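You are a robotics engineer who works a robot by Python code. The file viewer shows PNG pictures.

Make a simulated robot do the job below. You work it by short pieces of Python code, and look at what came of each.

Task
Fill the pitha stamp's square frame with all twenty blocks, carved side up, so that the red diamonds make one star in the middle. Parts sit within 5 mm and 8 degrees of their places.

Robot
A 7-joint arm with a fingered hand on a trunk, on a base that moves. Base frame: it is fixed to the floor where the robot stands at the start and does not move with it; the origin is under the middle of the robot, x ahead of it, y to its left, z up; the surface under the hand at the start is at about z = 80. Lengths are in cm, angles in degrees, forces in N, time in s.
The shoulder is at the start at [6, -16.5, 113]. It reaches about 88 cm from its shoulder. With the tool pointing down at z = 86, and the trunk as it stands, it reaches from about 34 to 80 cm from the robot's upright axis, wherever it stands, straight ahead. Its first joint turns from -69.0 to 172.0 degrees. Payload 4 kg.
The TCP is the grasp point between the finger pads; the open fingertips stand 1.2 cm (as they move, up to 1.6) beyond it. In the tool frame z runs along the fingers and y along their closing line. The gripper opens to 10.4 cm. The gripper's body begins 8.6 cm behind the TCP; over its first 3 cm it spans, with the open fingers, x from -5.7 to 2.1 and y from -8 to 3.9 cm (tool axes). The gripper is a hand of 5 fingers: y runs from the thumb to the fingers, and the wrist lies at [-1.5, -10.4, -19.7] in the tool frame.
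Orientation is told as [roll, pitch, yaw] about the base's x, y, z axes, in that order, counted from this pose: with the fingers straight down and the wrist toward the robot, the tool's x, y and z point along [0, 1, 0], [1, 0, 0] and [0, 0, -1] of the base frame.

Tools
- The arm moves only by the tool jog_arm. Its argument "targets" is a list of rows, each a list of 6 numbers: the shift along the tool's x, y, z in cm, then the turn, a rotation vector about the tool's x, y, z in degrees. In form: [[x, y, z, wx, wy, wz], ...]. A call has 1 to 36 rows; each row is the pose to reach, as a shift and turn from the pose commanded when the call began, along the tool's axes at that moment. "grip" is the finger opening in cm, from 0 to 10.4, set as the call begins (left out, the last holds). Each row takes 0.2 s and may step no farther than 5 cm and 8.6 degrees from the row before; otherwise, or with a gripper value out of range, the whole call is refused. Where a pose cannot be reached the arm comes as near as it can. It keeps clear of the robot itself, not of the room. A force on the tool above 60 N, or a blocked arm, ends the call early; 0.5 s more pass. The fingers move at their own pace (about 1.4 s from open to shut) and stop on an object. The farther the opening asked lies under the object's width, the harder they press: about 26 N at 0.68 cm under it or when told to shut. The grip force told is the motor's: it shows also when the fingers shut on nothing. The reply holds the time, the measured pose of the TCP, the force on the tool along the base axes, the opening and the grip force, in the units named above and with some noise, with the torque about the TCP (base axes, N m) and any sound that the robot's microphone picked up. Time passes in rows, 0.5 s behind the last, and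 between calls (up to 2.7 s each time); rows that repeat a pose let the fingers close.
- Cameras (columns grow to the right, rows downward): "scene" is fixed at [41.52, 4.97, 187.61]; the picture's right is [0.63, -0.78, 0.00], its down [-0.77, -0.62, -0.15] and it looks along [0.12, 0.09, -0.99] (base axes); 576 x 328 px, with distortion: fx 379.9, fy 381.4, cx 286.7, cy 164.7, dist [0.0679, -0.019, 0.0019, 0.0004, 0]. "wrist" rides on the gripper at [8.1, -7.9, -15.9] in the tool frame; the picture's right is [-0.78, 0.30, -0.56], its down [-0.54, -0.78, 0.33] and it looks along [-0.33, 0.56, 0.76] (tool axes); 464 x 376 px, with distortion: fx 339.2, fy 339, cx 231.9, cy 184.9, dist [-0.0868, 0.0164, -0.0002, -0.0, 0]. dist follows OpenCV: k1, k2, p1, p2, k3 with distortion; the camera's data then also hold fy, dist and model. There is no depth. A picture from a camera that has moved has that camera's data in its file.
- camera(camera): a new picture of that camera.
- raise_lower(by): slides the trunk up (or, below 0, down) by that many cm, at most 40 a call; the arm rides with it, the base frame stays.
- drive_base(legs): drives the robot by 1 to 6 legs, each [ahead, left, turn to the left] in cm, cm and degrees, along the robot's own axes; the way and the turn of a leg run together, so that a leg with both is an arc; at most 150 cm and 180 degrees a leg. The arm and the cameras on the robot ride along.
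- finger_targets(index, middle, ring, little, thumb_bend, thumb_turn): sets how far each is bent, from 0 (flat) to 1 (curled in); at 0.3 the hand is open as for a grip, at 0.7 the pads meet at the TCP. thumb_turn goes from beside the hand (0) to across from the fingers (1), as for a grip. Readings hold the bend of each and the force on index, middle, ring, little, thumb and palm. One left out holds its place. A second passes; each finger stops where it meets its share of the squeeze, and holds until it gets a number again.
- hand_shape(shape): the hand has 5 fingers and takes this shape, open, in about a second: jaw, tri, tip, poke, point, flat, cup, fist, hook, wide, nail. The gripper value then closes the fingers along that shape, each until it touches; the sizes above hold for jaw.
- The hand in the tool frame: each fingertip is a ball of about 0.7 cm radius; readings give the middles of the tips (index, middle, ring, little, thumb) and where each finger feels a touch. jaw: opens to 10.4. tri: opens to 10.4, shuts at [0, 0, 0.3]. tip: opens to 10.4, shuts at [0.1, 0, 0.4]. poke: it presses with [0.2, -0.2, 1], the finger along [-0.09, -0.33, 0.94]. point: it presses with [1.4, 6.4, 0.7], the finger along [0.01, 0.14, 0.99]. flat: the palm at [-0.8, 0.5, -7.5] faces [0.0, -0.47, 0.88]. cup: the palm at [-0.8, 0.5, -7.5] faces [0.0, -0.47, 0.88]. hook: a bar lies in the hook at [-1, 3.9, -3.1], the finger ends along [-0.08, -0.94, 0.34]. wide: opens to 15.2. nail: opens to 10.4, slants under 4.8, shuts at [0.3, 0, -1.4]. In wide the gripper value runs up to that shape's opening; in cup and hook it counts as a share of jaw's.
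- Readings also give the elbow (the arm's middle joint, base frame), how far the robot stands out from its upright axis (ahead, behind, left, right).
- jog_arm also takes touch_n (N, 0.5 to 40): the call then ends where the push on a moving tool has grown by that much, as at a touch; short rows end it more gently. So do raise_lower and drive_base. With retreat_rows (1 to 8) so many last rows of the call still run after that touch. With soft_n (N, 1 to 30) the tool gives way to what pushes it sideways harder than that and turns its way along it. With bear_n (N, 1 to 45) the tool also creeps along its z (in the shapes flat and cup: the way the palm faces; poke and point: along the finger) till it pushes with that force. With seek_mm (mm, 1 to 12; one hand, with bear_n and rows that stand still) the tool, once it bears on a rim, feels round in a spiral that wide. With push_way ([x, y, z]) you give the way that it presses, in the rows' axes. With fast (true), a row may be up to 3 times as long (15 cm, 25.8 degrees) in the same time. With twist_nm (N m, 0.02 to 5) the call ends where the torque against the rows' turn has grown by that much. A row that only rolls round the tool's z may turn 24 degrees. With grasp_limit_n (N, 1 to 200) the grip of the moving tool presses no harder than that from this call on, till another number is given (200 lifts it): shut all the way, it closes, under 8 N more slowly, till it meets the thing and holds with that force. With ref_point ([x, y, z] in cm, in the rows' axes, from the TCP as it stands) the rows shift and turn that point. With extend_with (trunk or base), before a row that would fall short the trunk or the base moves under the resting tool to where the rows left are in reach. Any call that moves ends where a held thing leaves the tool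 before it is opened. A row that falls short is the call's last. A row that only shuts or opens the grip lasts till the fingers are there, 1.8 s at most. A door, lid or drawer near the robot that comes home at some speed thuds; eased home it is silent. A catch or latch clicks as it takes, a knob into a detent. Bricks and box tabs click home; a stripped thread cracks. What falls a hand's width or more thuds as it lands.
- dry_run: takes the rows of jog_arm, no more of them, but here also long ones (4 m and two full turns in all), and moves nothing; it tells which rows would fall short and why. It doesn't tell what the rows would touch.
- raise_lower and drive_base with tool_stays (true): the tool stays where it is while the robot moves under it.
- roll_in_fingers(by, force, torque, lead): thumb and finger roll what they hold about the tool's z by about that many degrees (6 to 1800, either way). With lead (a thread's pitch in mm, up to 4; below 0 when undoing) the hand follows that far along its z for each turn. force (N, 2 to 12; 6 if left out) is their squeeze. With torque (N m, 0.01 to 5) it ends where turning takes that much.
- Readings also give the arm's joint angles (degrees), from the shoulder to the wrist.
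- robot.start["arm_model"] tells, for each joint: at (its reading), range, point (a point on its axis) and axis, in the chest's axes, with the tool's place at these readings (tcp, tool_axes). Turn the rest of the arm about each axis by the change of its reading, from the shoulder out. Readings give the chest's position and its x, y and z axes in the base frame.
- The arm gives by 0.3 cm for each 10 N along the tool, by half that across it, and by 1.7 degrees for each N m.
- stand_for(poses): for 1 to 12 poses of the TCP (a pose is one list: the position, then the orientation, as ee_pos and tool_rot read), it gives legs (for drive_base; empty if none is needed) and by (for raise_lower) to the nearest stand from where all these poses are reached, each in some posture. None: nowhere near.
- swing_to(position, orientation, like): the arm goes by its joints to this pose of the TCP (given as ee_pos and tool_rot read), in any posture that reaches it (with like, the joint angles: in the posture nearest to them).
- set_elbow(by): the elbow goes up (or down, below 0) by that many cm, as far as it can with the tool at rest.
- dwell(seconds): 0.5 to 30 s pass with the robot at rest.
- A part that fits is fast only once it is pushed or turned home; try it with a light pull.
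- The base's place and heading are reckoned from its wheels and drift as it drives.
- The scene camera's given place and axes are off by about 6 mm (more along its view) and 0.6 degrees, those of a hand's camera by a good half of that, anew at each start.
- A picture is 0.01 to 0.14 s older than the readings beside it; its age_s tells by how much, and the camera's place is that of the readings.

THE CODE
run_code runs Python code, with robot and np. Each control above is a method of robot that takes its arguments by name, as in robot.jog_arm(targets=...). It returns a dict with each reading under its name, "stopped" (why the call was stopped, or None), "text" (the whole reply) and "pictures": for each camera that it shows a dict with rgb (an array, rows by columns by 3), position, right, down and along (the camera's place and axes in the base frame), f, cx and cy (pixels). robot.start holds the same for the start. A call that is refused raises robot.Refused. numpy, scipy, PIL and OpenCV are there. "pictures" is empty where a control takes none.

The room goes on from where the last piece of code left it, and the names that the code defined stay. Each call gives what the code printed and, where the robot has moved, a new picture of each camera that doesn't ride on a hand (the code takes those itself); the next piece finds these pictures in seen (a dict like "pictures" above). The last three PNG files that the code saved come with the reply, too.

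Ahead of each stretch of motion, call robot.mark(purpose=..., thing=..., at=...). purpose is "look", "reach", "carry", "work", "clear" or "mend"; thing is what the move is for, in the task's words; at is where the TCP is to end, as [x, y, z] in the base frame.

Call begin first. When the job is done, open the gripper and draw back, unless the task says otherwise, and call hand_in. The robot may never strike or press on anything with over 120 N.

Request:
begin()

```text
The code runs in /workdir/runs/start0.
time: 0.0
ee_pos: [50.0, -14.87, 107.38]
tool_rot: [0.1, 0.1, -0.1]
contact_force: [0.3, 0.1, 0.0]
ft_torque: [0.02, -0.01, 0.01]
finger_gap: 10.35
grip_force: 0.1
shape: jaw
bend: [0.3, 0.3, 0.3, 0.3, 0.3, 0.97]
finger forces: [0.0, 0.0, 0.0, 0.1, 0.0, 0.0]
fingertips: [[0.63, 5.78, 0.34], [-1.06, 5.92, 0.37], [-2.82, 5.91, 0.03], [-4.3, 5.68, -1.86], [-0.02, -5.92, 0.21]]
joint angles: [93.4, 54.4, -66.5, 120.5, 71.2, -95.5, 61.2]
elbow: [27.29, -43.1, 115.5]
trunk travel left (down, up): [-62.5, 28.5]
robot x, y, heading: [-0.09, -0.47, -0.1]
stands out: [57.7, 24.0, 24.0, 50.7]
chest position: [0.16, -0.43, 112.99]
chest axes: [[1.0, 0.0, -0.0023], [0.0, 1.0, 0.0028], [0.0023, -0.0028, 1.0]]
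at 0 s; pictures: scene
```

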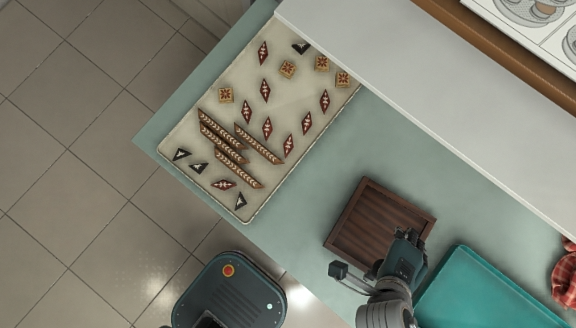

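```python
import numpy as np, cv2
from PIL import Image
print({k:(v if k not in('pictures',) else list(v)) for k,v in robot.start.items() if k!='text'})
r=robot.camera(camera='scene'); s=r['pictures']['scene']; print({k:v for k,v in s.items() if k!='rgb'})
Image.fromarray(s['rgb']).save('s0.png')
im=Image.fromarray(s['rgb']).crop((140,0,380,240)).resize((1200,1200),Image.BICUBIC); im.save('a.png')
im=Image.fromarray(s['rgb']).crop((300,150,480,328)).resize((900,890),Image.BICUBIC); im.save('b.png')
r=robot.camera(camera='wrist'); w=r['pictures']['wrist']; print({k:v for k,v in w.items() if k!='rgb'})
Image.fromarray(w['rgb']).resize((928,752),Image.BICUBIC).save('c.png')
```

```text
{'stopped': None, 'time': 0.0, 'ee_pos': [50.0, -14.87, 107.38], 'tool_rot': [0.1, 0.1, -0.1], 'contact_force': [0.3, 0.1, 0.0], 'ft_torque': [0.02, -0.01, 0.01], 'finger_gap': 10.35, 'grip_force': 0.1, 'shape': 'jaw', 'bend': [0.3, 0.3, 0.3, 0.3, 0.3, 0.97], 'finger forces': [0.0, 0.0, 0.0, 0.1, 0.0, 0.0], 'fingertips': [[0.63, 5.78, 0.34], [-1.06, 5.92, 0.37], [-2.82, 5.91, 0.03], [-4.3, 5.68, -1.86], [-0.02, -5.92, 0.21]], 'joint angles': [93.4, 54.4, -66.5, 120.5, 71.2, -95.5, 61.2], 'elbow': [27.29, -43.1, 115.5], 'trunk travel left (down, up)': [-62.5, 28.5], 'robot x, y, heading': [-0.09, -0.47, -0.1], 'stands out': [57.7, 24.0, 24.0, 50.7], 'chest position': [0.16, -0.43, 112.99], 'chest axes': [[1.0, 0.0, -0.0023], [0.0, 1.0, 0.0028], [0.0023, -0.0028, 1.0]], 'pictures': ['scene', 'wrist'], 'arm_model': {'at': [93.39, 54.39, -66.48, 120.51, 71.22, -95.5, 61.24], 'range': [[-66.0, 170.0], [-23.0, 147.0], [-147.0, 147.0], [2.0, 144.0], [-164.0, 164.0], [-115.0, 115.0], [-172.0, 172.0]], 'point': [[5.74, -9.18, 0.03], [5.74, -16.18, 0.05], [11.67, -24.48, 0.44], [26.94, -42.75, 2.23],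 [32.0, -34.66, 6.45], [39.06, -15.65, 14.33], [42.39, -15.67, 9.95]], 'axis': [[0.0, -1.0, 0.0028], [0.0615, -0.0028, -0.9981], [0.5812, -0.8129, 0.0381], [-0.3802, -0.2299, 0.8959], [0.3248, 0.8738, 0.362], [0.6976, -0.4798, 0.5322], [0.6046, -0.0044, -0.7965]], 'slides': [False, False, False, False, False, False, False], 'tcp': [49.58, -14.25, -5.37], 'tool_axes': [[0.0015, 1.0, -0.0044], [1.0, -0.0014, 0.0035], [0.0035, -0.0044, -1.0]]}}
{'position': array([ 41.52,   4.97, 187.61]), 'right': array([ 0.6259, -0.7799,  0.    ]), 'down': array([-0.771 , -0.6188, -0.1505]), 'along': array([ 0.1174,  0.0942, -0.9886]), 'f': 379.9, 'cx': 286.7, 'cy': 164.7, 'fy': 381.4, 'dist': array([ 0.0679, -0.019 ,  0.0019,  0.0004,  0.    ]), 'model': 'radial', 'age_s': 0.06}
{'position': array([ 42.13,  -6.72, 123.18]), 'right': array([ 0.2946, -0.7782,  0.5547]), 'down': array([-0.7791, -0.5317, -0.3321]), 'along': array([ 0.5534, -0.3342, -0.7629]), 'f': 339.2, 'cx': 231.9, 'cy': 184.9, 'fy': 339.0, 'dist': array([-0.0868,  0.0164, -0.0002, -0.    ,  0.    ]), 'model': 'radial', 'age_s': 0.045}
at 0 s; pictures: a.png, b.png, c.png
```

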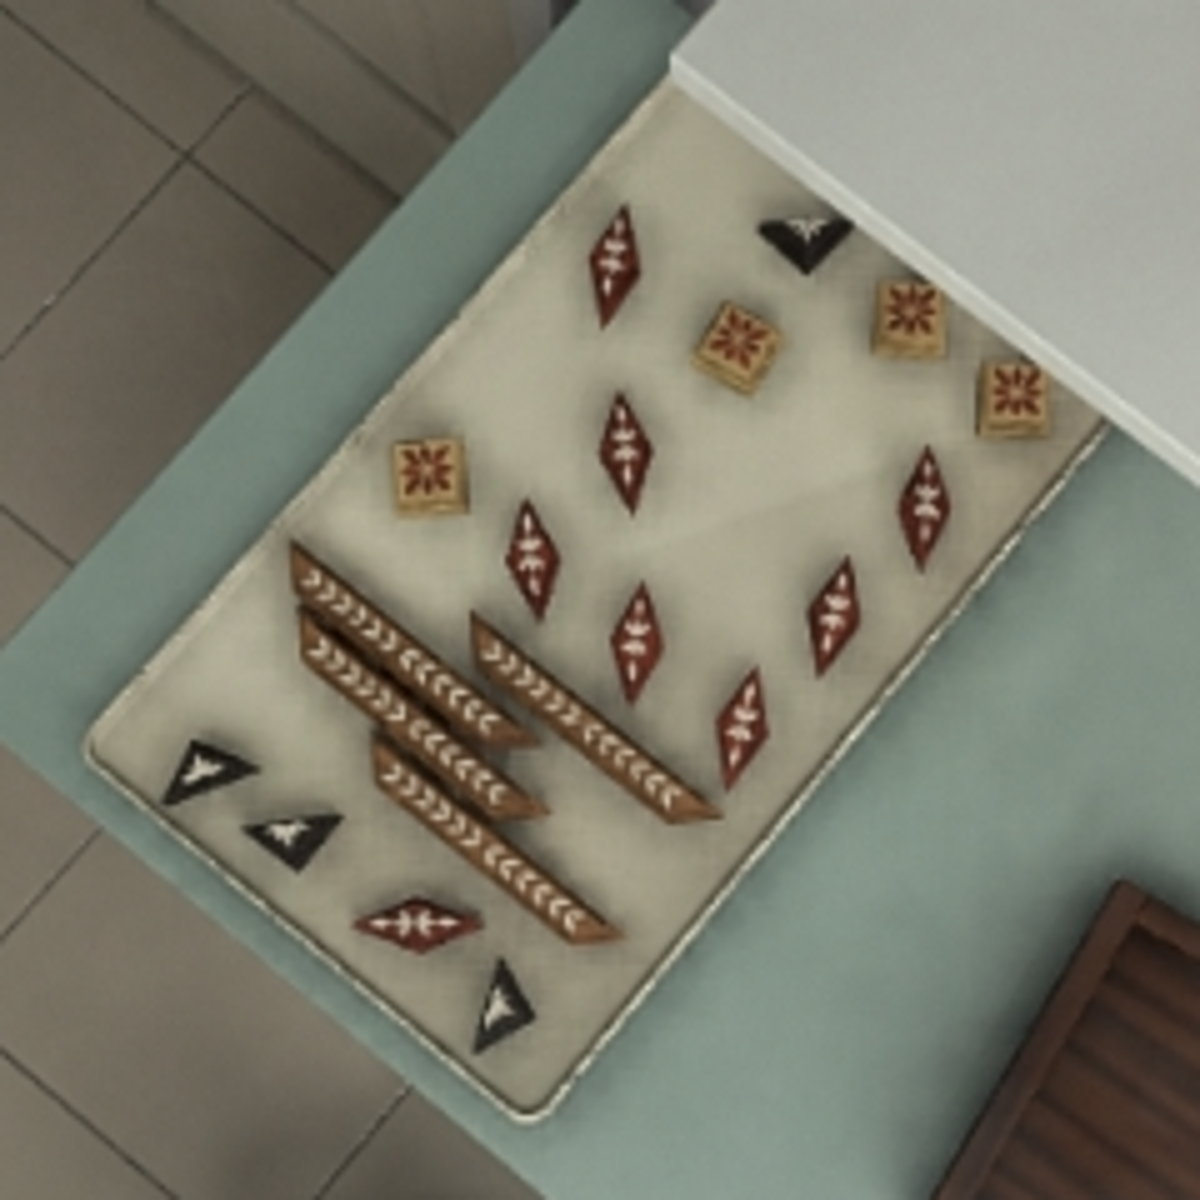

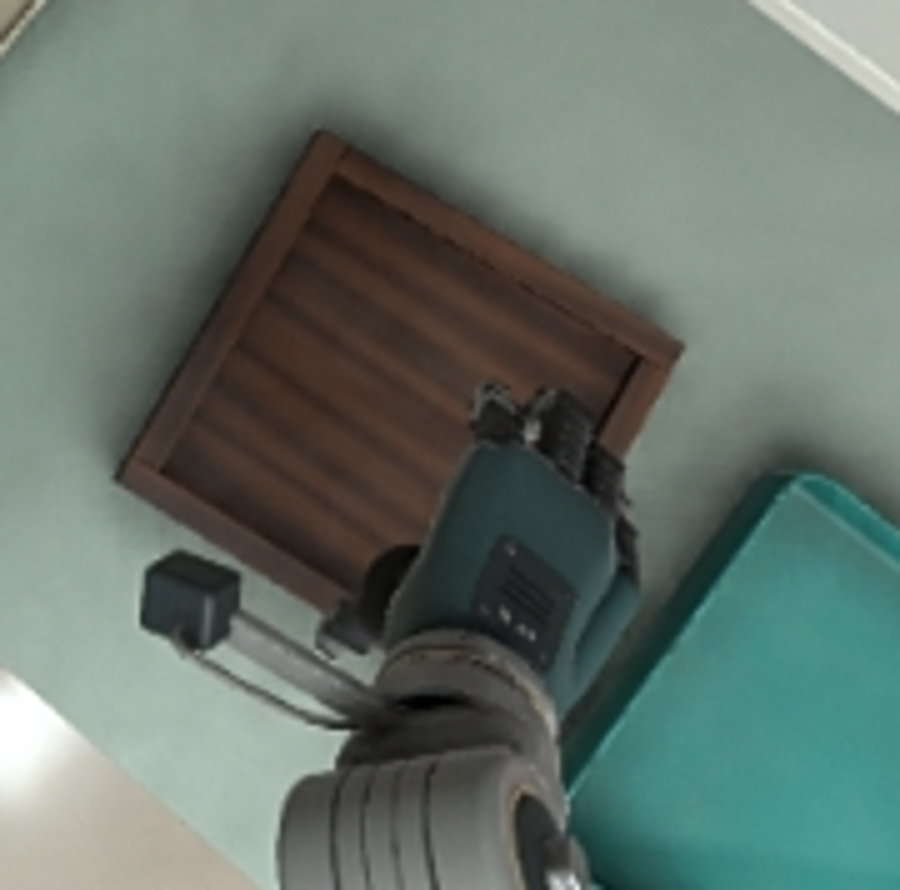

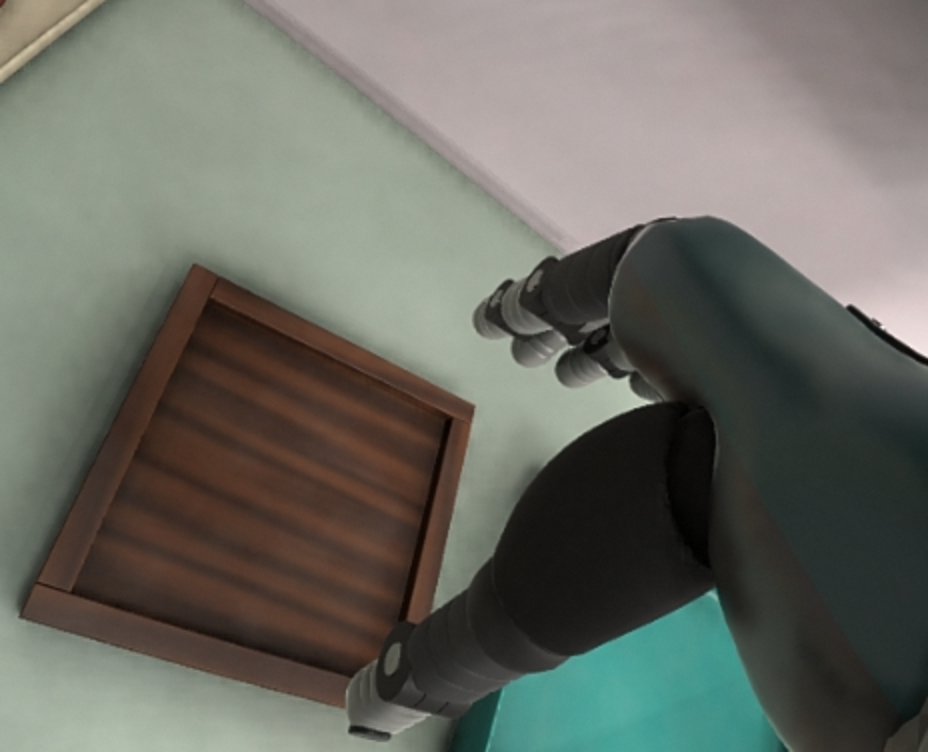

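```python
from scipy.spatial.transform import Rotation as Rot
from scipy.optimize import least_squares
def K(c): return np.array([[c['f'],0,c['cx']],[0,c['fy'],c['cy']],[0,0,1.]])
def Rc(c):
    M=np.array([c['right'],c['down'],c['along']],float); U,_,V=np.linalg.svd(M); return U@V
def proj(c,P):
    P=np.asarray(P,float); q=(P.reshape(-1,3)-c['position'])@Rc(c).T
    x=q[:,0]/q[:,2]; y=q[:,1]/q[:,2]; k1,k2,p1,p2,k3=c['dist']; r2=x*x+y*y
    g=1+k1*r2+k2*r2*r2+k3*r2**3
    xd=x*g+2*p1*x*y+p2*(r2+2*x*x); yd=y*g+p1*(r2+2*y*y)+2*p2*x*y
    out=np.stack([c['f']*xd+c['cx'],c['fy']*yd+c['cy']],1)
    out[(q[:,2]<=0)|(r2>1.5)]=-1e4
    return out.reshape(P.shape[:-1]+(2,))
def ray(c,uv):
    uv=np.asarray(uv,float).reshape(-1,1,2)
    n=cv2.undistortPoints(uv,K(c),np.asarray(c['dist'],float)).reshape(-1,2)
    d=np.c_[n,np.ones(len(n))]@Rc(c); return d/np.linalg.norm(d,axis=1,keepdims=True)
def back(c,uv,z):
    d=ray(c,uv); t=(z-c['position'][2])/d[:,2]; return c['position']+d*t[:,None]
def avg(cam,n=6):
    ps=[robot.camera(camera=cam)['pictures'][cam] for _ in range(n)]
    c=dict(ps[-1]); c['rgb']=np.mean([p['rgb'].astype(np.float32) for p in ps],0)
    for k in('position','right','down','along'): c[k]=np.mean([p[k] for p in ps],0)
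    return c
def top(c,x0,x1,y0,y1,z,s=20,grid=5,gain=1.0):
    # picture: up=+x, left=+y
    H=int((x1-x0)*s);W=int((y1-y0)*s)
    X=x1-(np.arange(H)+.5)/s; Y=y1-(np.arange(W)+.5)/s
    P=np.stack([X[:,None]+0*Y[None],Y[None]+0*X[:,None],np.full((H,W),z)],-1)
    uv=proj(c,P).astype(np.float32)
    im=cv2.remap(np.asarray(c['rgb'],np.float32),uv[...,0],uv[...,1],cv2.INTER_CUBIC)
    im=np.clip(im*gain,0,255).astype(np.uint8).copy()
    if grid:
        for x in np.arange(np.ceil(x0/grid)*grid,x1,grid):
            v=int((x1-x)*s); cv2.line(im,(0,v),(12,v),(255,255,0),1); cv2.putText(im,'%g'%x,(14,v+4),0,.45,(255,255,0),1)
            for y in np.arange(np.ceil(y0/grid)*grid,y1,grid): cv2.circle(im,(int((y1-y)*s),v),1,(0,255,255),-1)
        for y in np.arange(np.ceil(y0/grid)*grid,y1,grid):
            u=int((y1-y)*s); cv2.line(im,(u,0),(u,12),(255,255,0),1); cv2.putText(im,'%g'%y,(u-8,26),0,.45,(255,255,0),1)
    return im
def save(im,n): Image.fromarray(np.clip(im,0,255).astype(np.uint8)).save(n)
S0=avg('scene',10); W0=avg('wrist',6)
save(top(S0,20,100,-50,60,81,s=11),'a.png')
save(top(S0,30,90,5,50,82,s=22),'b.png')
save(top(W0,35,90,-40,20,82,s=18),'c.png')
print(r['text'])
```

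```text
taken
at 0 s; pictures: a.png, b.png, c.png
```

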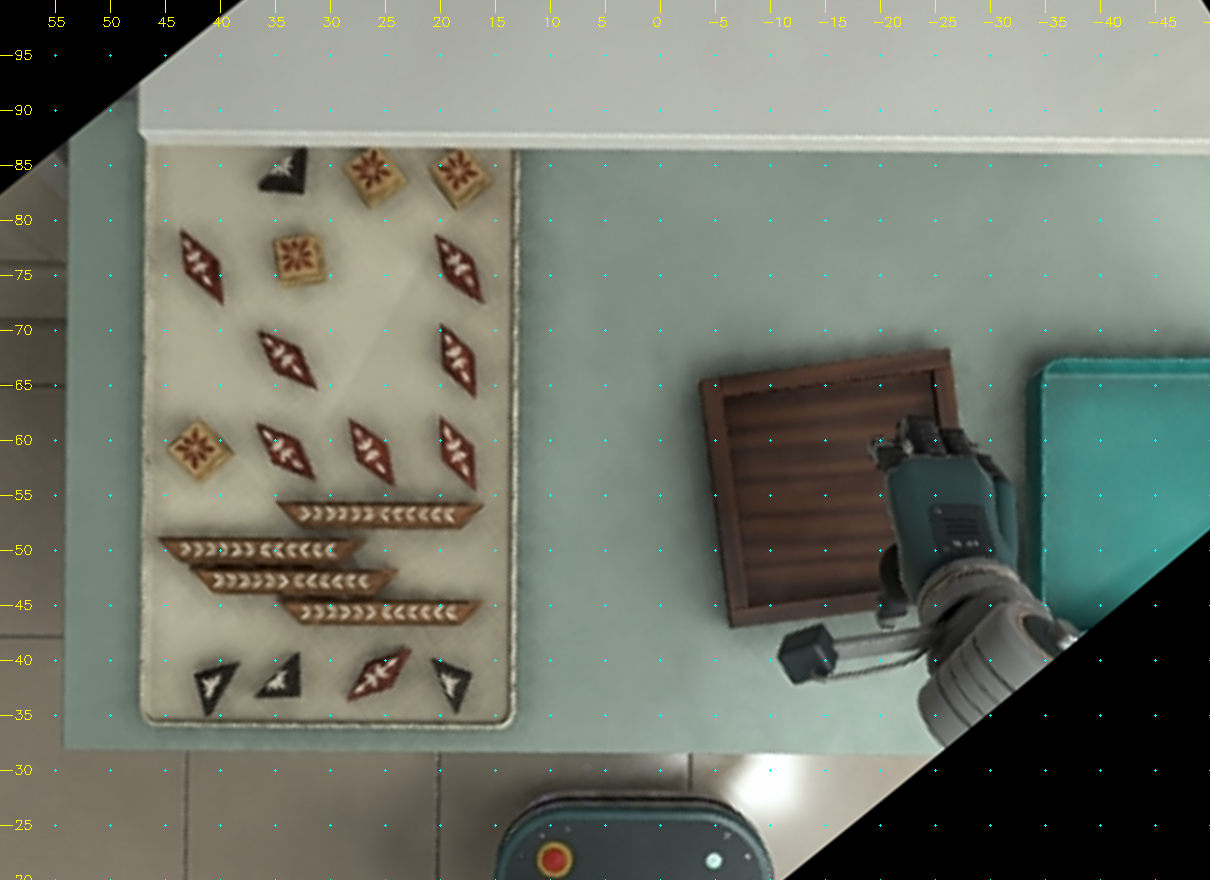

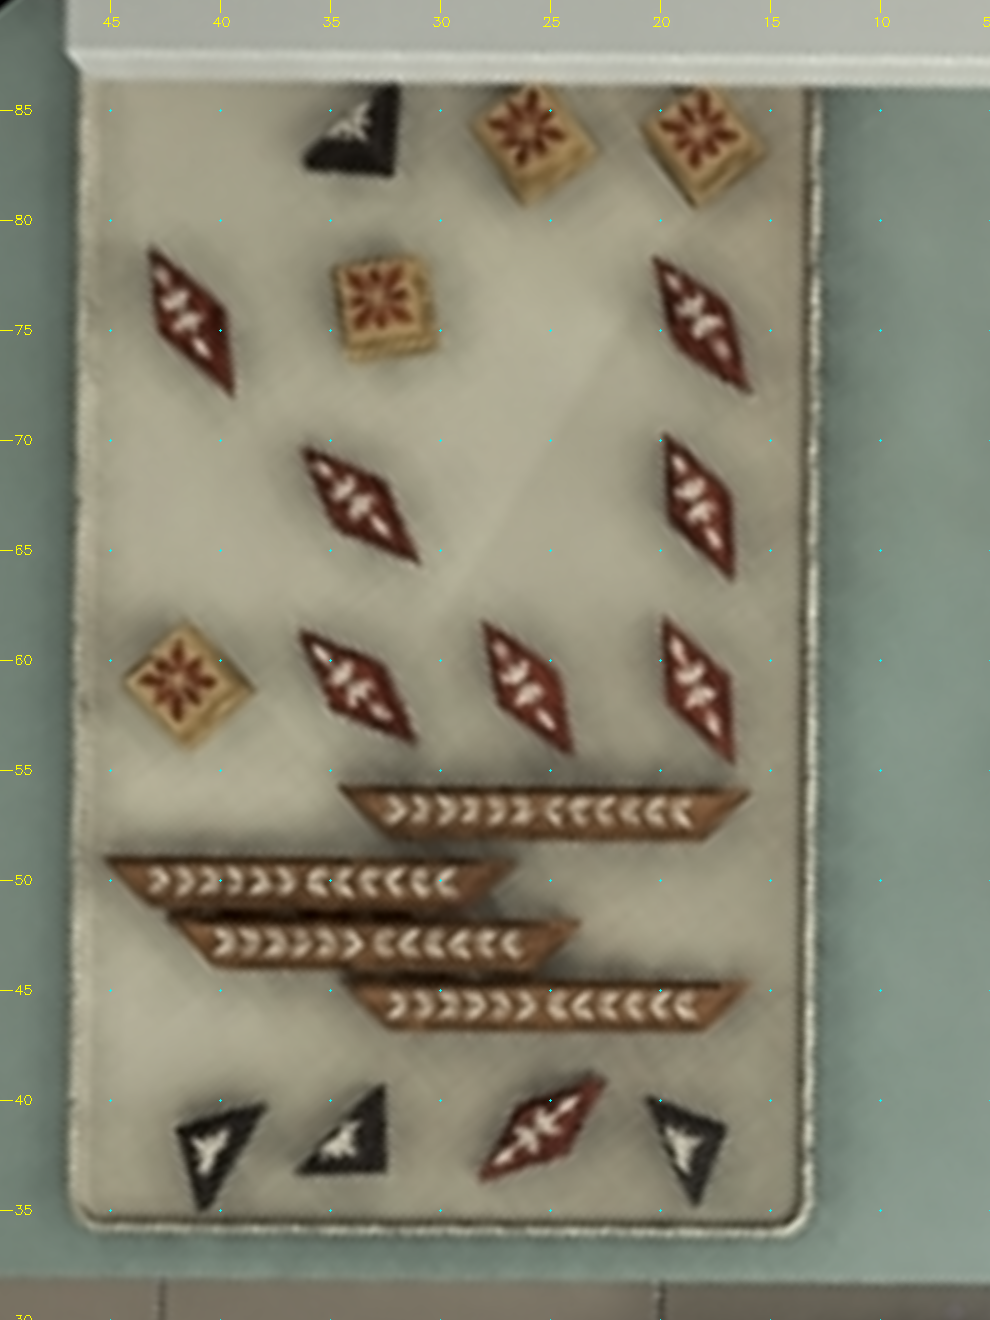

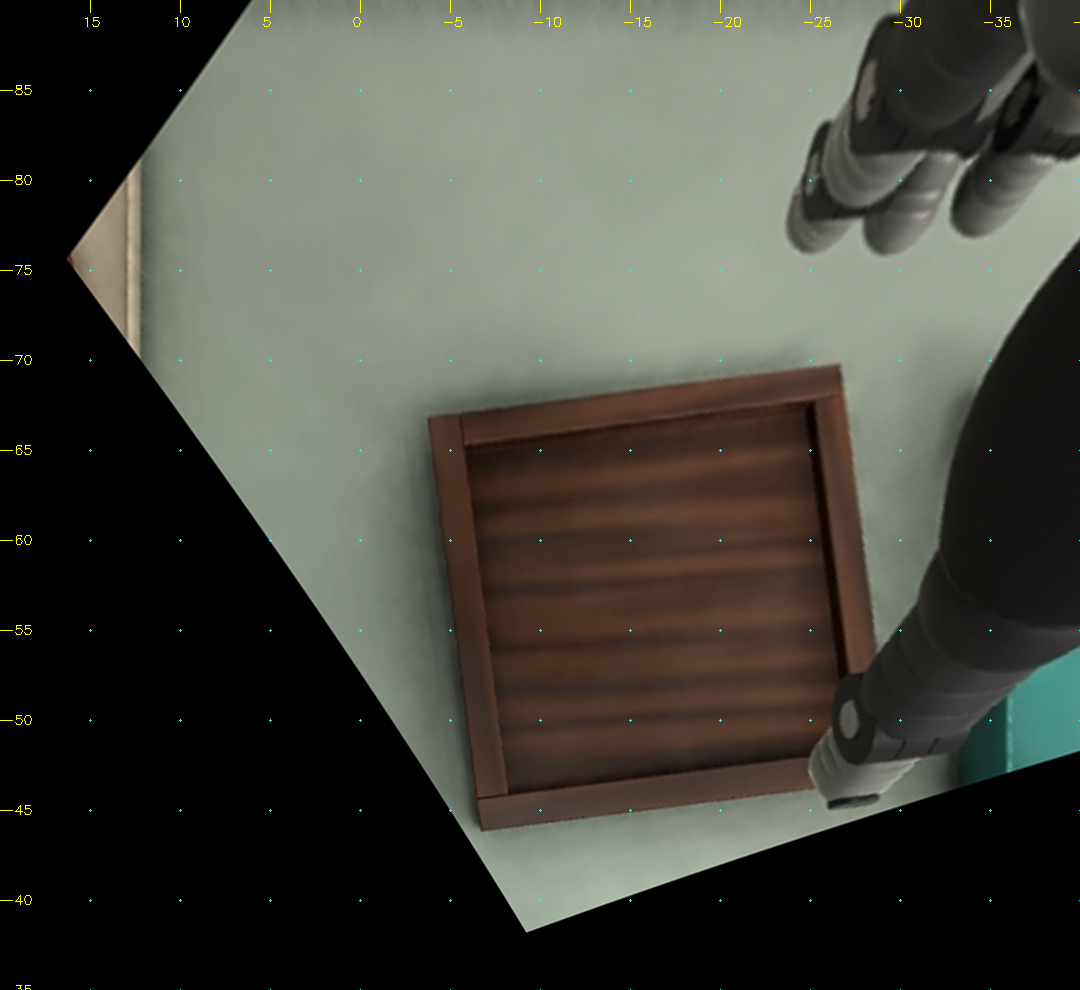

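```python
save(cv2.resize(S0['rgb'],None,fx=2.6,fy=2.6,interpolation=cv2.INTER_CUBIC),'a.png')
save(cv2.resize(S0['rgb'][0:110,220:380],None,fx=8,fy=8,interpolation=cv2.INTER_CUBIC),'b.png')
save(cv2.resize(W0['rgb']*1.3,None,fx=2.6,fy=2.6,interpolation=cv2.INTER_CUBIC),'c.png')
```

```text
at 0 s; pictures: a.png, b.png, c.png
```

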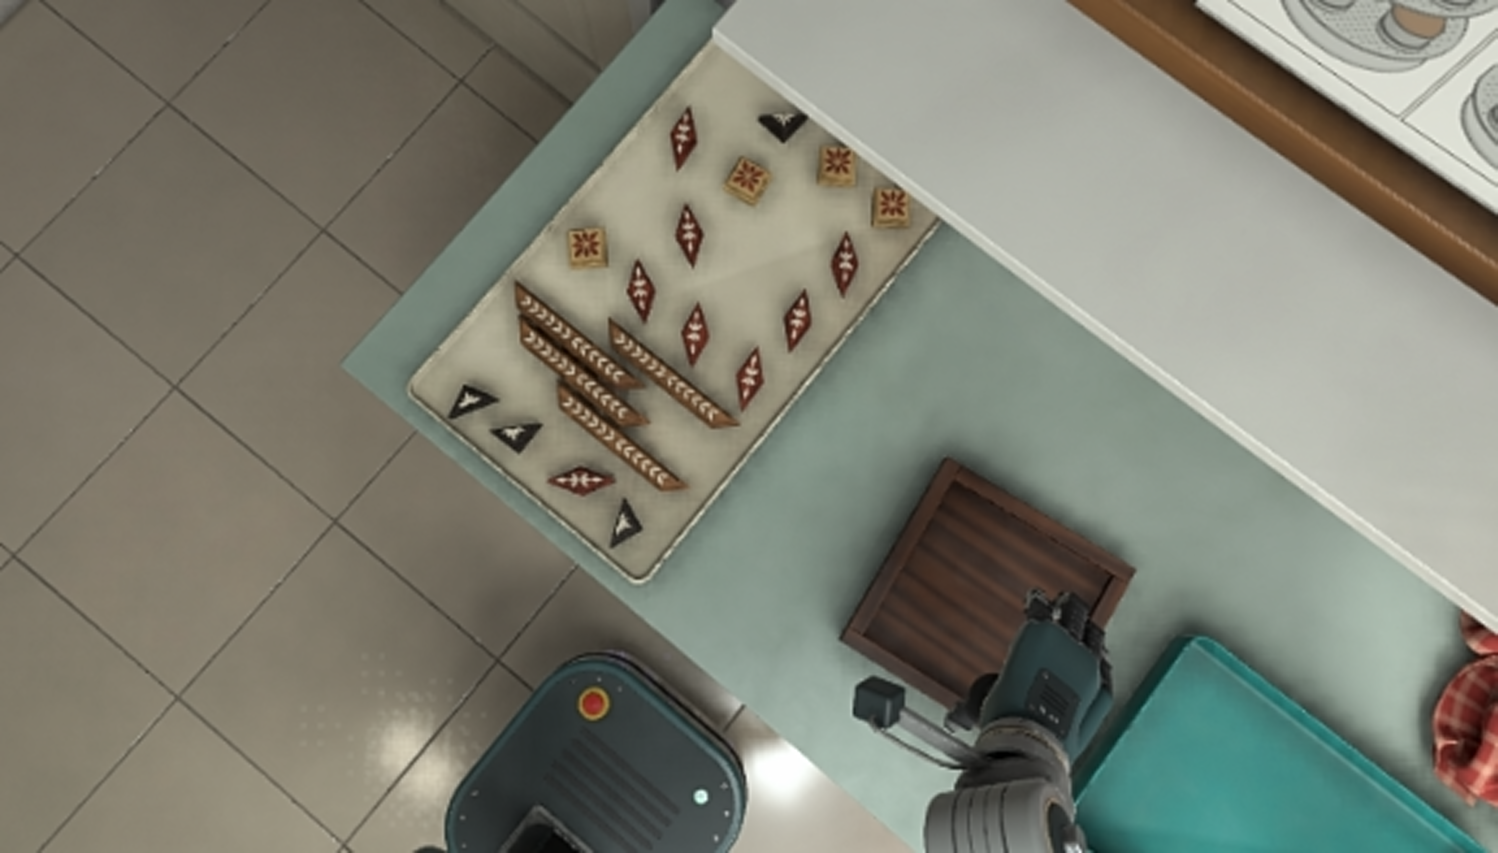

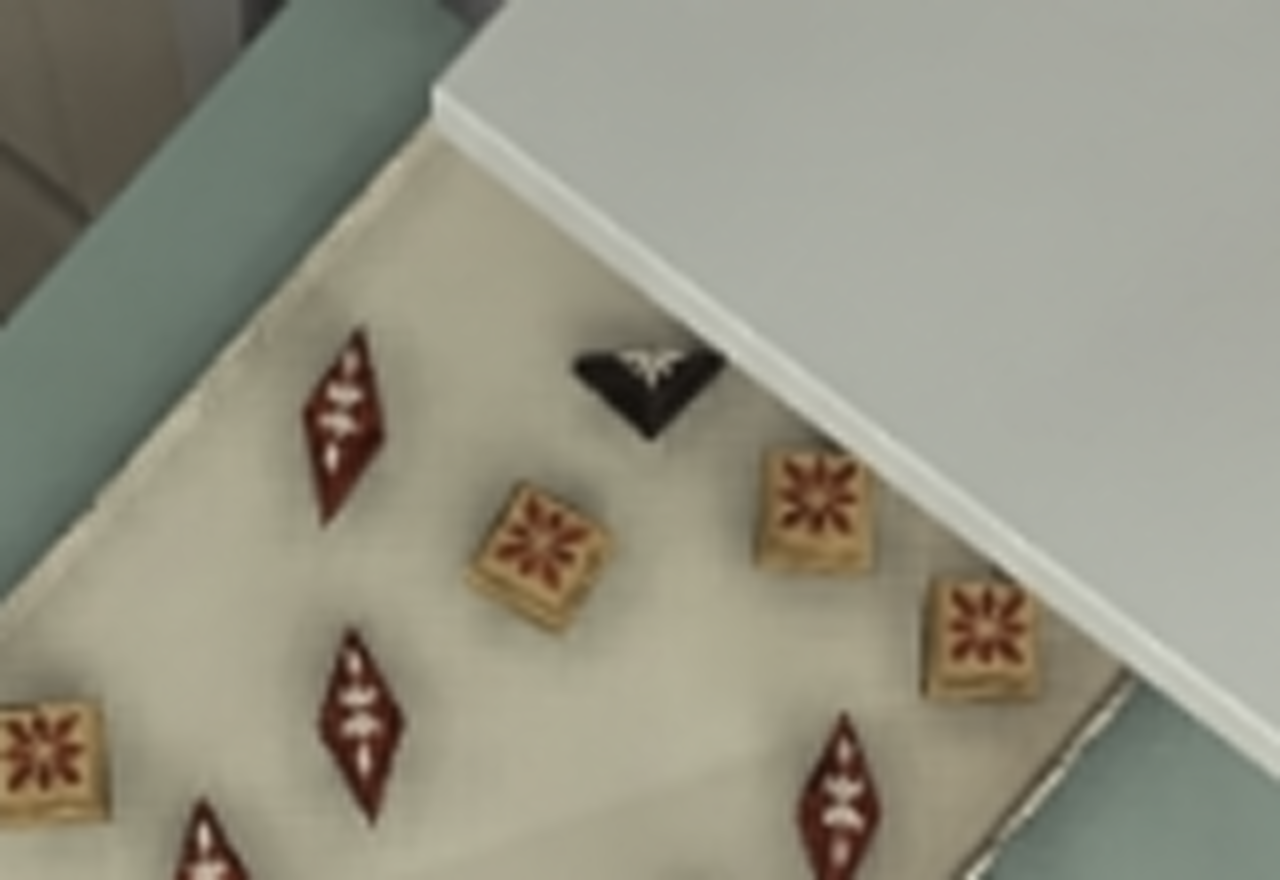

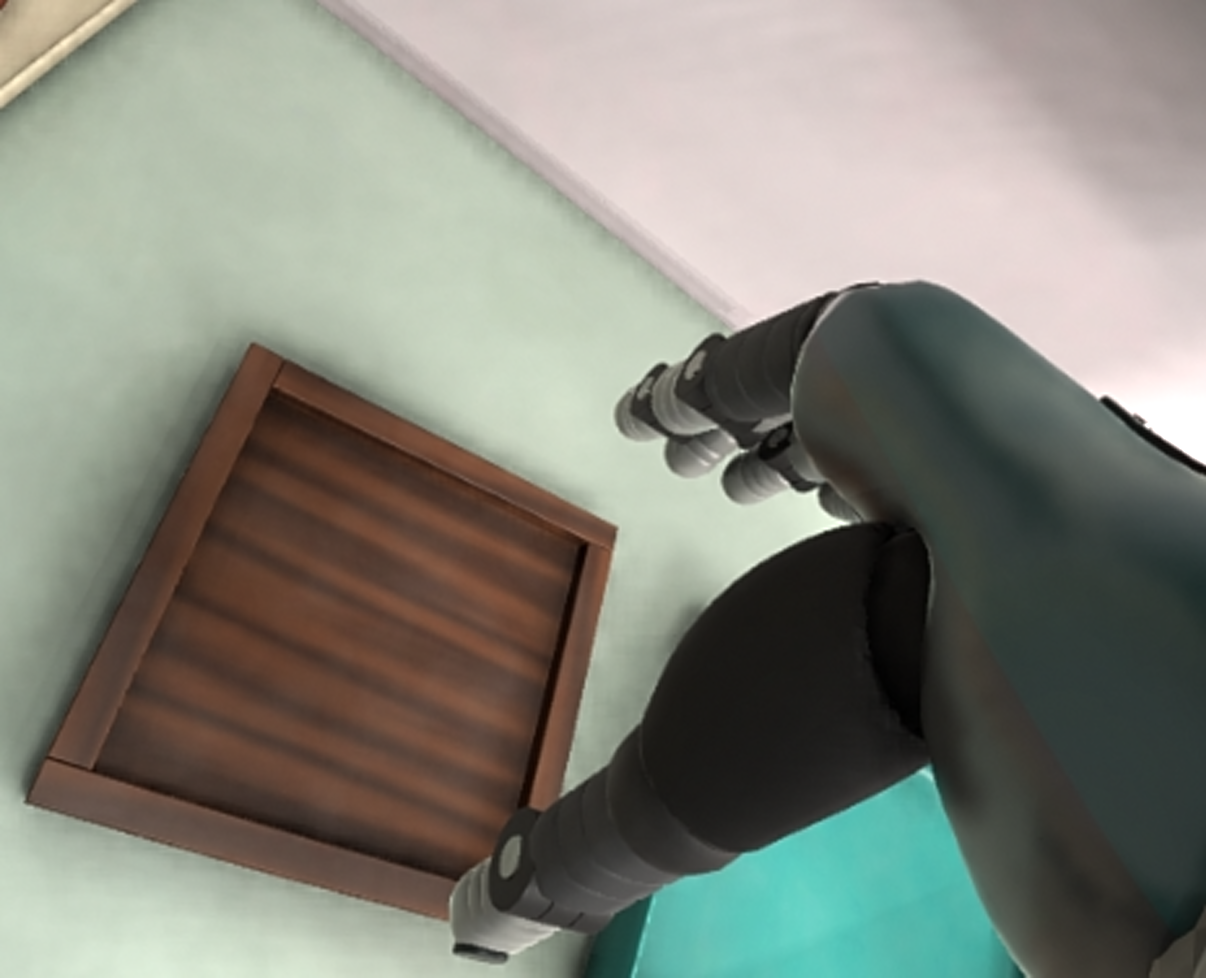

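```python
print(back(W0,np.array([[320,2],[730,328]])/2.6,80))
print(back(W0,np.array([[350,0],[750,320]])/2.6,80))
d=ray(S0,np.array([[1070,0],[1497,303]])/2.6)
for xw in (90,92,94):
    t=(xw-S0['position'][0])/d[:,0]; P=S0['position']+d*t[:,None]; print(xw,P, back(S0,np.array([[714,32],[1497,622]])/2.6,P[:,2].mean()))
def tri(cs,uvs):
    A=np.zeros((3,3));b=np.zeros(3)
    for c,uv in zip(cs,uvs):
        d=ray(c,uv)[0]; M=np.eye(3)-np.outer(d,d); A+=M; b+=M@c['position']
    P=np.linalg.solve(A,b); return P,[np.round(proj(c,P)-uv,1) for c,uv in zip(cs,uvs)]
f=lambda p:(np.array(p)+.5)/2.6-.5
for a,b in [((948,457),(254,342)),((1135,571),(618,526)),((840,637),(27,801))]:
    print(tri([S0,W0],[f(a),f(b)]))
print(robot.stand_for(poses=[[84,33,83,0,0,0],[84,18,83,0,0,0],[75,42,83,0,0,0],[38,40,83,0,0,0],[56,-16,83,0,0,0]]))
```

```text
[[ 92.86586914   5.94209479  80.        ]
 [ 92.68728119 -31.20573346  80.        ]]
[[ 94.93541118   4.71487709  80.        ]
 [ 94.98988558 -32.75593757  80.        ]]
90 [[ 90.          12.8578105  118.39745555]
 [ 90.         -24.11517727 117.81814907]] [[ 71.68958582  32.21344993 118.10780231]
 [ 71.10917156 -35.74804247 118.10780231]]
92 [[ 92.          13.18321523 115.54215257]
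 [ 92.         -25.31506082 114.9389473 ]] [[ 72.9342057   33.33735463 115.24054993]
 [ 72.32984696 -37.4278297  115.24054993]]
94 [[ 94.          13.50861995 112.68684958]
 [ 94.         -26.51494437 112.05974553]] [[ 74.17882557  34.46125934 112.37329755]
 [ 73.55052235 -39.10761693 112.37329755]]
(array([64.6371836 , -3.78735799, 85.41289273]), [array([1.3, 0.3]), array([-3. , -0.6])])
(array([ 66.78537234, -24.60691771,  86.50817331]), [array([-0.2, -0.4]), array([0.5, 0.6])])
(array([43.60024718, -6.69260203, 79.19048976]), [array([ 1.2, -0.9]), array([-3.3,  3.3])])
{'stopped': None, 'text': 'legs: [[22.5, 30.0, 0.0]]\nby: 10.0', 'legs': [[22.5, 30.0, 0.0]], 'by': 10.0, 'pictures': {}}
at 0 s; pictures: scene
```

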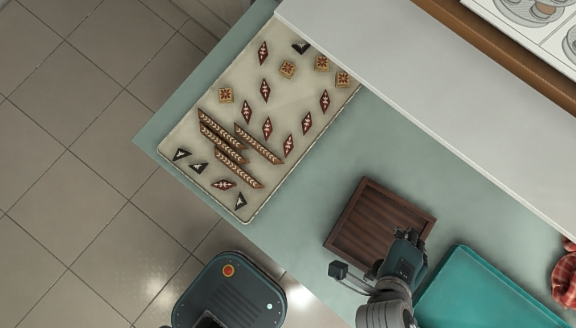

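```python
import time, os
print(os.cpu_count())
AM=robot.start['arm_model']
q0=np.radians(AM['at']); JP=np.array(AM['point'],float); JA=np.array(AM['axis'],float); JA/=np.linalg.norm(JA,axis=1,keepdims=True)
LIM=np.radians(AM['range']); T0p=np.array(AM['tcp'],float); T0R=np.array(AM['tool_axes'],float).T
U,_,V=np.linalg.svd(T0R); T0R=U@V
def rod(a,t):
    x,y,z=a; Kk=np.array([[0,-z,y],[z,0,-x],[-y,x,0]]); return np.eye(3)+np.sin(t)*Kk+(1-np.cos(t))*Kk@Kk
def fk(q):
    R=np.eye(3);t=np.zeros(3);ps=[];ax=[]
    for i in range(7):
        ps.append(R@JP[i]+t); ax.append(R@JA[i])
        Ri=rod(JA[i],q[i]-q0[i]); t=R@(JP[i]-Ri@JP[i])+t; R=R@Ri
    return R@T0p+t,R@T0R,np.array(ps),np.array(ax)
RD=np.array([[0,1,0],[1,0,0],[0,0,-1.]]).T
def Rt(rpy): return Rot.from_euler('xyz',rpy,degrees=True).as_matrix()@RD
def rpy(R): return Rot.from_matrix(R@RD.T).as_euler('xyz',degrees=True)
def ik(p,R,q,it=60,mg=np.radians(4)):
    q=q.copy(); mid=LIM.mean(1); hr=(LIM[:,1]-LIM[:,0])/2
    for k in range(it):
        pp,RR,ps,ax=fk(q)
        e=np.r_[p-pp,20*Rot.from_matrix(R@RR.T).as_rotvec()]
        J=np.r_[np.cross(ax,pp-ps).T,20*ax.T]
        Ji=J.T@np.linalg.inv(J@J.T+1.0*np.eye(6))
        g=-((q-mid)/hr)**5*0.3*(k<it-10)
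        dq=Ji@e+(np.eye(7)-Ji@J)@g
        m=np.abs(dq).max()
        if m>.3: dq*=.3/m
        q=np.clip(q+dq,LIM[:,0]+mg,LIM[:,1]-mg)
    return q,np.linalg.norm(e)
def tochest(p,R,base,h):
    Rb=rod([0,0,1],np.radians(base[2])); return Rb.T@(np.array(p)-[base[0],base[1],h]),Rb.T@R
def yawrange(p,base,h):
    ok=[]
    qs,e=ik(*tochest(p,Rt([0,0,30]),base,h),q0,100)
    for ys in (range(30,271,15),range(15,-181,-15)):
        q=qs
        for y in ys:
            q2,e=ik(*tochest(p,Rt([0,0,y]),base,h),q,30)
            if e<.15: ok.append(y); q=q2
    return (min(ok),max(ok),len(ok)) if ok else None
t=time.time()
for base in [(6,20,0),(6,30,0),(6,38,0)]:
  for h in (105,113,125,135):
    print(base,h,[yawrange(p,base,h) for p in [(85,33,82),(85,18,82),(76,42,82),(50,30,82),(38,20,82),(38,40,82),(64,-16,83),(48,-17,83),(56,-24,83)]])
print(time.time()-t)
```

```text
2
(6, 20, 0) 105 [None, (-30, 30, 5), (15, 45, 3), (-75, 240, 22), (-180, 270, 15), (-15, 225, 17), (-135, 105, 17), (-75, 135, 15), (-135, 105, 17)]
(6, 20, 0) 113 [None, (-15, 15, 3), (30, 30, 1), (-75, 240, 22), (-180, 270, 16), (-15, 210, 16), (-150, 120, 19), (-120, 195, 22), (-150, 120, 19)]
(6, 20, 0) 125 [None, None, None, (-45, 225, 19), (-75, 270, 24), (-15, 210, 16), (-150, 270, 18), (-120, 180, 21), (-165, 120, 20)]
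(6, 20, 0) 135 [None, None, None, (-75, 195, 19), (-90, 270, 25), (-30, 180, 15), (-120, 270, 16), (-180, 270, 31), (-150, 270, 18)]
(6, 30, 0) 105 [(-15, 30, 4), (-45, 30, 6), (-30, 75, 8), (-75, 240, 22), (-180, 270, 14), (-45, 270, 22), (-135, 270, 17), (-90, 120, 15), (-135, 270, 17)]
(6, 30, 0) 113 [(0, 15, 2), (-30, 30, 5), (-30, 60, 7), (-60, 240, 21), (-180, 270, 16), (-30, 270, 21), (-150, 270, 18), (-150, 165, 22), (-165, 270, 19)]
(6, 30, 0) 125 [None, None, (-15, 45, 5), (-75, 240, 22), (-90, 270, 25), (-45, 270, 22), (-135, 270, 17), (-150, 150, 21), (-150, 60, 15)]
(6, 30, 0) 135 [None, None, None, (-90, 225, 22), (-105, 270, 26), (-60, 255, 22), (-105, 270, 12), (-180, 105, 20), (-120, 270, 14)]
(6, 38, 0) 105 [(-30, 30, 5), (-45, 30, 6), (-60, 75, 10), (-75, 240, 22), (-180, 255, 15), (-30, 270, 15), (-135, 270, 17), (-105, 270, 15), (-150, 45, 14)]
(6, 38, 0) 113 [(-30, 30, 5), (-45, 15, 5), (-60, 75, 10), (-75, 240, 22), (-180, 255, 16), (-30, 270, 17), (-135, 270, 17), (-165, 105, 19), (-135, 270, 16)]
(6, 38, 0) 125 [None, None, (-45, 60, 8), (-75, 225, 21), (-105, 270, 26), (-60, 270, 23), (-105, 270, 11), (-180, 90, 19), (-120, 270, 13)]
(6, 38, 0) 135 [None, None, (0, 15, 2), (-105, 225, 23), (-120, 255, 26), (-90, 270, 25), (-90, 270, 8), (-165, 270, 19), (-105, 270, 9)]
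70.6025972366333
at 0 s; pictures: none, as the robot has not moved
```

```python
KK=[np.array([[0,-a[2],a[1]],[a[2],0,-a[0]],[-a[1],a[0],0]]) for a in JA]; KK2=[k@k for k in KK]
def fkb(Q):
    n=len(Q);R=np.tile(np.eye(3),(n,1,1));t=np.zeros((n,3));ps=np.zeros((n,7,3));ax=np.zeros((n,7,3))
    for i in range(7):
        ps[:,i]=R@JP[i]+t; ax[:,i]=R@JA[i]; d=(Q[:,i]-q0[i])[:,None,None]
        R=R@(np.eye(3)+np.sin(d)*KK[i]+(1-np.cos(d))*KK2[i]); t=ps[:,i]-R@JP[i]
    return R@T0p+t,R@T0R,ps,ax
def ikb(P,Rs,Q,it=50,mg=np.radians(5),null=0.3):
    Q=Q.copy(); mid=LIM.mean(1); hr=(LIM[:,1]-LIM[:,0])/2
    for k in range(it):
        pp,RR,ps,ax=fkb(Q)
        e=np.c_[P-pp,20*Rot.from_matrix(Rs@RR.transpose(0,2,1)).as_rotvec()]
        J=np.concatenate([np.cross(ax,pp[:,None]-ps),20*ax],2).transpose(0,2,1)
        Jt=J.transpose(0,2,1); Ji=Jt@np.linalg.inv(J@Jt+1.0*np.eye(6))
        g=-((Q-mid)/hr)**5*null*(k<it-10)
        dq=(Ji@e[...,None])[...,0]+g-(Ji@(J@g[...,None]))[...,0]
        m=np.abs(dq).max(1,keepdims=True); dq*=np.minimum(1,.3/(m+1e-9))
        Q=np.clip(Q+dq,LIM[:,0]+mg,LIM[:,1]-mg)
    return Q,np.linalg.norm(e,axis=1)
def ranges(cases):
    # cases: (p,base,h); continuation in yaw from a natural heading
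    n=len(cases); y0=np.array([15*round(np.degrees(np.arctan2(p[1]-b[1]+10,p[0]-b[0]-10))/15) for p,b,h in cases])
    def tg(ys):
        o=[tochest(p,Rt([0,0,y]),b,h) for (p,b,h),y in zip(cases,ys)]
        return np.array([a for a,_ in o]),np.array([a for _,a in o])
    Qs,e=ikb(*tg(y0),np.tile(q0,(n,1)),80); ok0=e<.15; out=[]
    for sg in(-1,1):
        Q=Qs.copy(); ok=ok0.copy(); lim=y0.astype(float).copy()
        for k in range(1,17):
            Q,e=ikb(*tg(y0+sg*15*k),Q,25); ok&=e<.2; lim[ok]=(y0+sg*15*k)[ok]
        out.append(lim)
    return [(int(a),int(b)) if o else None for a,b,o in zip(*out,ok0)]
pts=[(85,33,82),(85,18,82),(76,42,82),(50,30,82),(38,20,82),(38,40,82),(64,-16,83),(48,-17,83),(56,-24,83)]
t=time.time()
cfg=[(b,h) for b in [(6,15,30),(6,25,30),(6,10,45),(6,20,45),(6,10,60),(6,20,60)] for h in (108,116,124,132)]
o=ranges([(p,b,h) for b,h in cfg for p in pts])
for i,c in enumerate(cfg): print(c,o[i*9:i*9+9])
print(time.time()-t)
save(top(S0,-15,40,-35,35,28,s=14,gain=1.4),'a.png')
```

```text
((6, 15, 30), 108) [(-30, 60), (-60, 75), (-45, 90), (-45, 255), None, (-30, 285), (-90, 135), None, (-165, 150)]
((6, 15, 30), 116) [(-15, 45), (-60, 75), (-30, 90), (-45, 255), None, (-30, 285), (-135, 210), (-105, 210), (-135, 210)]
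((6, 15, 30), 124) [(0, 30), (-45, 60), (-15, 75), (-15, 255), None, (-15, 270), (-135, 210), (-90, 210), (-135, 210)]
((6, 15, 30), 132) [None, (-15, 30), (15, 45), (-75, 240), (-75, 270), (-45, 270), (-165, 135), (-90, 15), (-150, -15)]
((6, 25, 30), 108) [(-60, 75), (-90, 75), (-75, 105), None, None, None, (-120, 105), (-180, 195), (-180, 105)]
((6, 25, 30), 116) [(-45, 60), (-75, 60), (-60, 105), (-15, 255), None, None, (-165, 120), (-135, 195), (-165, 195)]
((6, 25, 30), 124) [(-30, 45), (-60, 60), (-60, 90), (-15, 255), None, (-45, 285), (-180, 90), (-120, 195), (-180, 105)]
((6, 25, 30), 132) [(0, 15), (-45, 30), (-30, 75), (-90, 255), (-90, 255), (-60, 285), (-150, -15), (-120, -30), (-165, -30)]
((6, 10, 45), 108) [(-30, 75), (-75, 90), (-45, 105), (-45, 270), None, (-15, 285), (-150, 225), None, (-180, -30)]
((6, 10, 45), 116) [(-30, 60), (-75, 75), (-30, 90), (-45, 270), None, (-15, 285), (-120, 225), None, (-135, 210)]
((6, 10, 45), 124) [(-15, 45), (-60, 75), (-30, 75), (0, 255), None, (-15, 285), (-120, 225), (-75, 210), (-120, 210)]
((6, 10, 45), 132) [None, (-30, 45), (0, 60), (-75, 255), (-60, 285), (-45, 270), (-135, 0), None, (-120, -30)]
((6, 20, 45), 108) [(-60, 90), (-90, 90), (-75, 120), None, None, None, (-165, 210), None, (-180, 195)]
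((6, 20, 45), 116) [(-60, 75), (-90, 75), (-75, 120), (-15, 270), None, None, (-150, 210), (-120, -30), (-180, 195)]
((6, 20, 45), 124) [(-45, 60), (-75, 75), (-60, 105), (-15, 270), None, (-30, 300), (-165, 210), (-105, 195), (-195, 150)]
((6, 20, 45), 132) [(-30, 45), (-60, 45), (-45, 75), (-75, 270), (-75, 105), (-45, 300), (-180, -30), None, (-165, -30)]
((6, 10, 60), 108) [(-60, 90), (-90, 90), (-60, 120), None, None, None, None, None, None]
((6, 10, 60), 116) [(-45, 75), (-90, 90), (-60, 105), (-15, 270), None, (-15, 300), (-165, 225), None, None]
((6, 10, 60), 124) [(-30, 60), (-75, 75), (-45, 90), (-15, 270), None, (15, 300), (-150, 150), None, (-180, -30)]
((6, 10, 60), 132) [(-15, 45), (-60, 60), (-30, 75), (-75, 270), (-60, 120), (-45, 285), None, None, None]
((6, 20, 60), 108) [(-75, 90), (-105, 90), (-90, 135), None, None, None, (-180, 210), None, None]
((6, 20, 60), 116) [(-75, 90), (-105, 90), (-90, 135), None, None, None, (-180, 210), None, None]
((6, 20, 60), 124) [(-60, 75), (-90, 75), (-75, 120), (-30, 270), None, (-30, 300), (-165, 105), None, None]
((6, 20, 60), 132) [(-45, 60), (-75, 60), (-60, 90), (-75, 270), (-75, 120), (-45, 300), (-150, -15), None, None]
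3.1404311656951904
at 0 s; pictures: a.png
```

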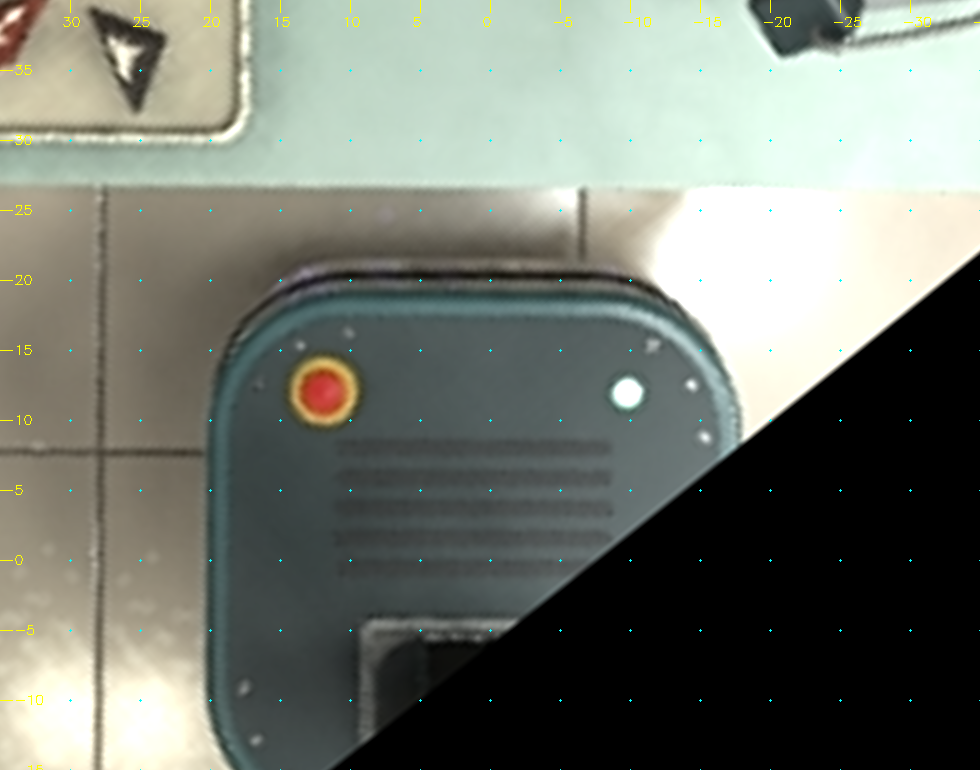

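```python
LOG=[]; PICS={'S0':S0,'W0':W0}
ST=dict(robot.start)
def upd(r,show=True):
    global ST
    if 'ee_pos' in r: ST=r; LOG.append({k:v for k,v in r.items() if k not in('pictures','text')})
    if show: print('t',r.get('time'),'pos',r.get('ee_pos'),'rot',r.get('tool_rot'),'F',r.get('contact_force'),'gap',r.get('finger_gap'),'gf',r.get('grip_force'),'ff',r.get('finger forces'),'stop',r.get('stopped'))
    return r
def cur(): return np.array(ST['ee_pos'],float),Rt(ST['tool_rot'])
def snap(name,n=4):
    c=avg('wrist',n); c['st']={k:v for k,v in ST.items() if k not in('pictures','text')}; PICS[name]=c; return c
W0['st']={k:v for k,v in ST.items() if k not in('pictures','text')}
robot.mark(purpose='reach',thing='blocks on the tray',at=[56.5,13.6,107.4])
r=upd(robot.drive_base(legs=[[6.3,28.5,0]])); print(r['text'])
W1=snap('W1',6); S1=avg('scene',10); PICS['S1']=S1
save(cv2.resize(W1['rgb'],None,fx=2.6,fy=2.6,interpolation=cv2.INTER_CUBIC),'a.png')
save(top(W1,45,100,-10,50,82,s=20),'b.png')
save(top(S1,38,73,-35,0,82,s=25),'c.png')
```

```text
t 2.4 pos [56.17, 13.02, 107.27] rot [0.1, 0.1, 0.0] F [-0.5, -0.4, -0.1] gap 10.35 gf 0.1 ff [0.1, 0.0, 0.1, 0.1, 0.0, 0.1] stop None
time: 2.4
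ee_pos: [56.17, 13.02, 107.27]
tool_rot: [0.1, 0.1, 0.0]
contact_force: [-0.5, -0.4, -0.1]
ft_torque: [0.03, 0.02, -0.01]
finger_gap: 10.35
grip_force: 0.1
shape: jaw
bend: [0.3, 0.3, 0.3, 0.3, 0.3, 0.97]
finger forces: [0.1, 0.0, 0.1, 0.1, 0.0, 0.1]
fingertips: [[0.63, 5.78, 0.34], [-1.06, 5.92, 0.37], [-2.82, 5.91, 0.03], [-4.3, 5.68, -1.86], [-0.02, -5.92, 0.21]]
joint angles: [93.4, 54.4, -66.5, 120.5, 71.3, -95.5, 61.2]
elbow: [33.29, -15.34, 114.84]
trunk travel left (down, up): [-62.5, 28.5]
robot x, y, heading: [6.12, 28.03, 0.2]
stands out: [57.7, 24.0, 24.0, 50.7]
chest position: [6.28, 27.65, 112.93]
chest axes: [[1.0, 0.0009, -0.0024], [-0.0009, 1.0, 0.0025], [0.0024, -0.0025, 1.0]]
at 2 s; pictures: scene, a.png, b.png, c.png
```

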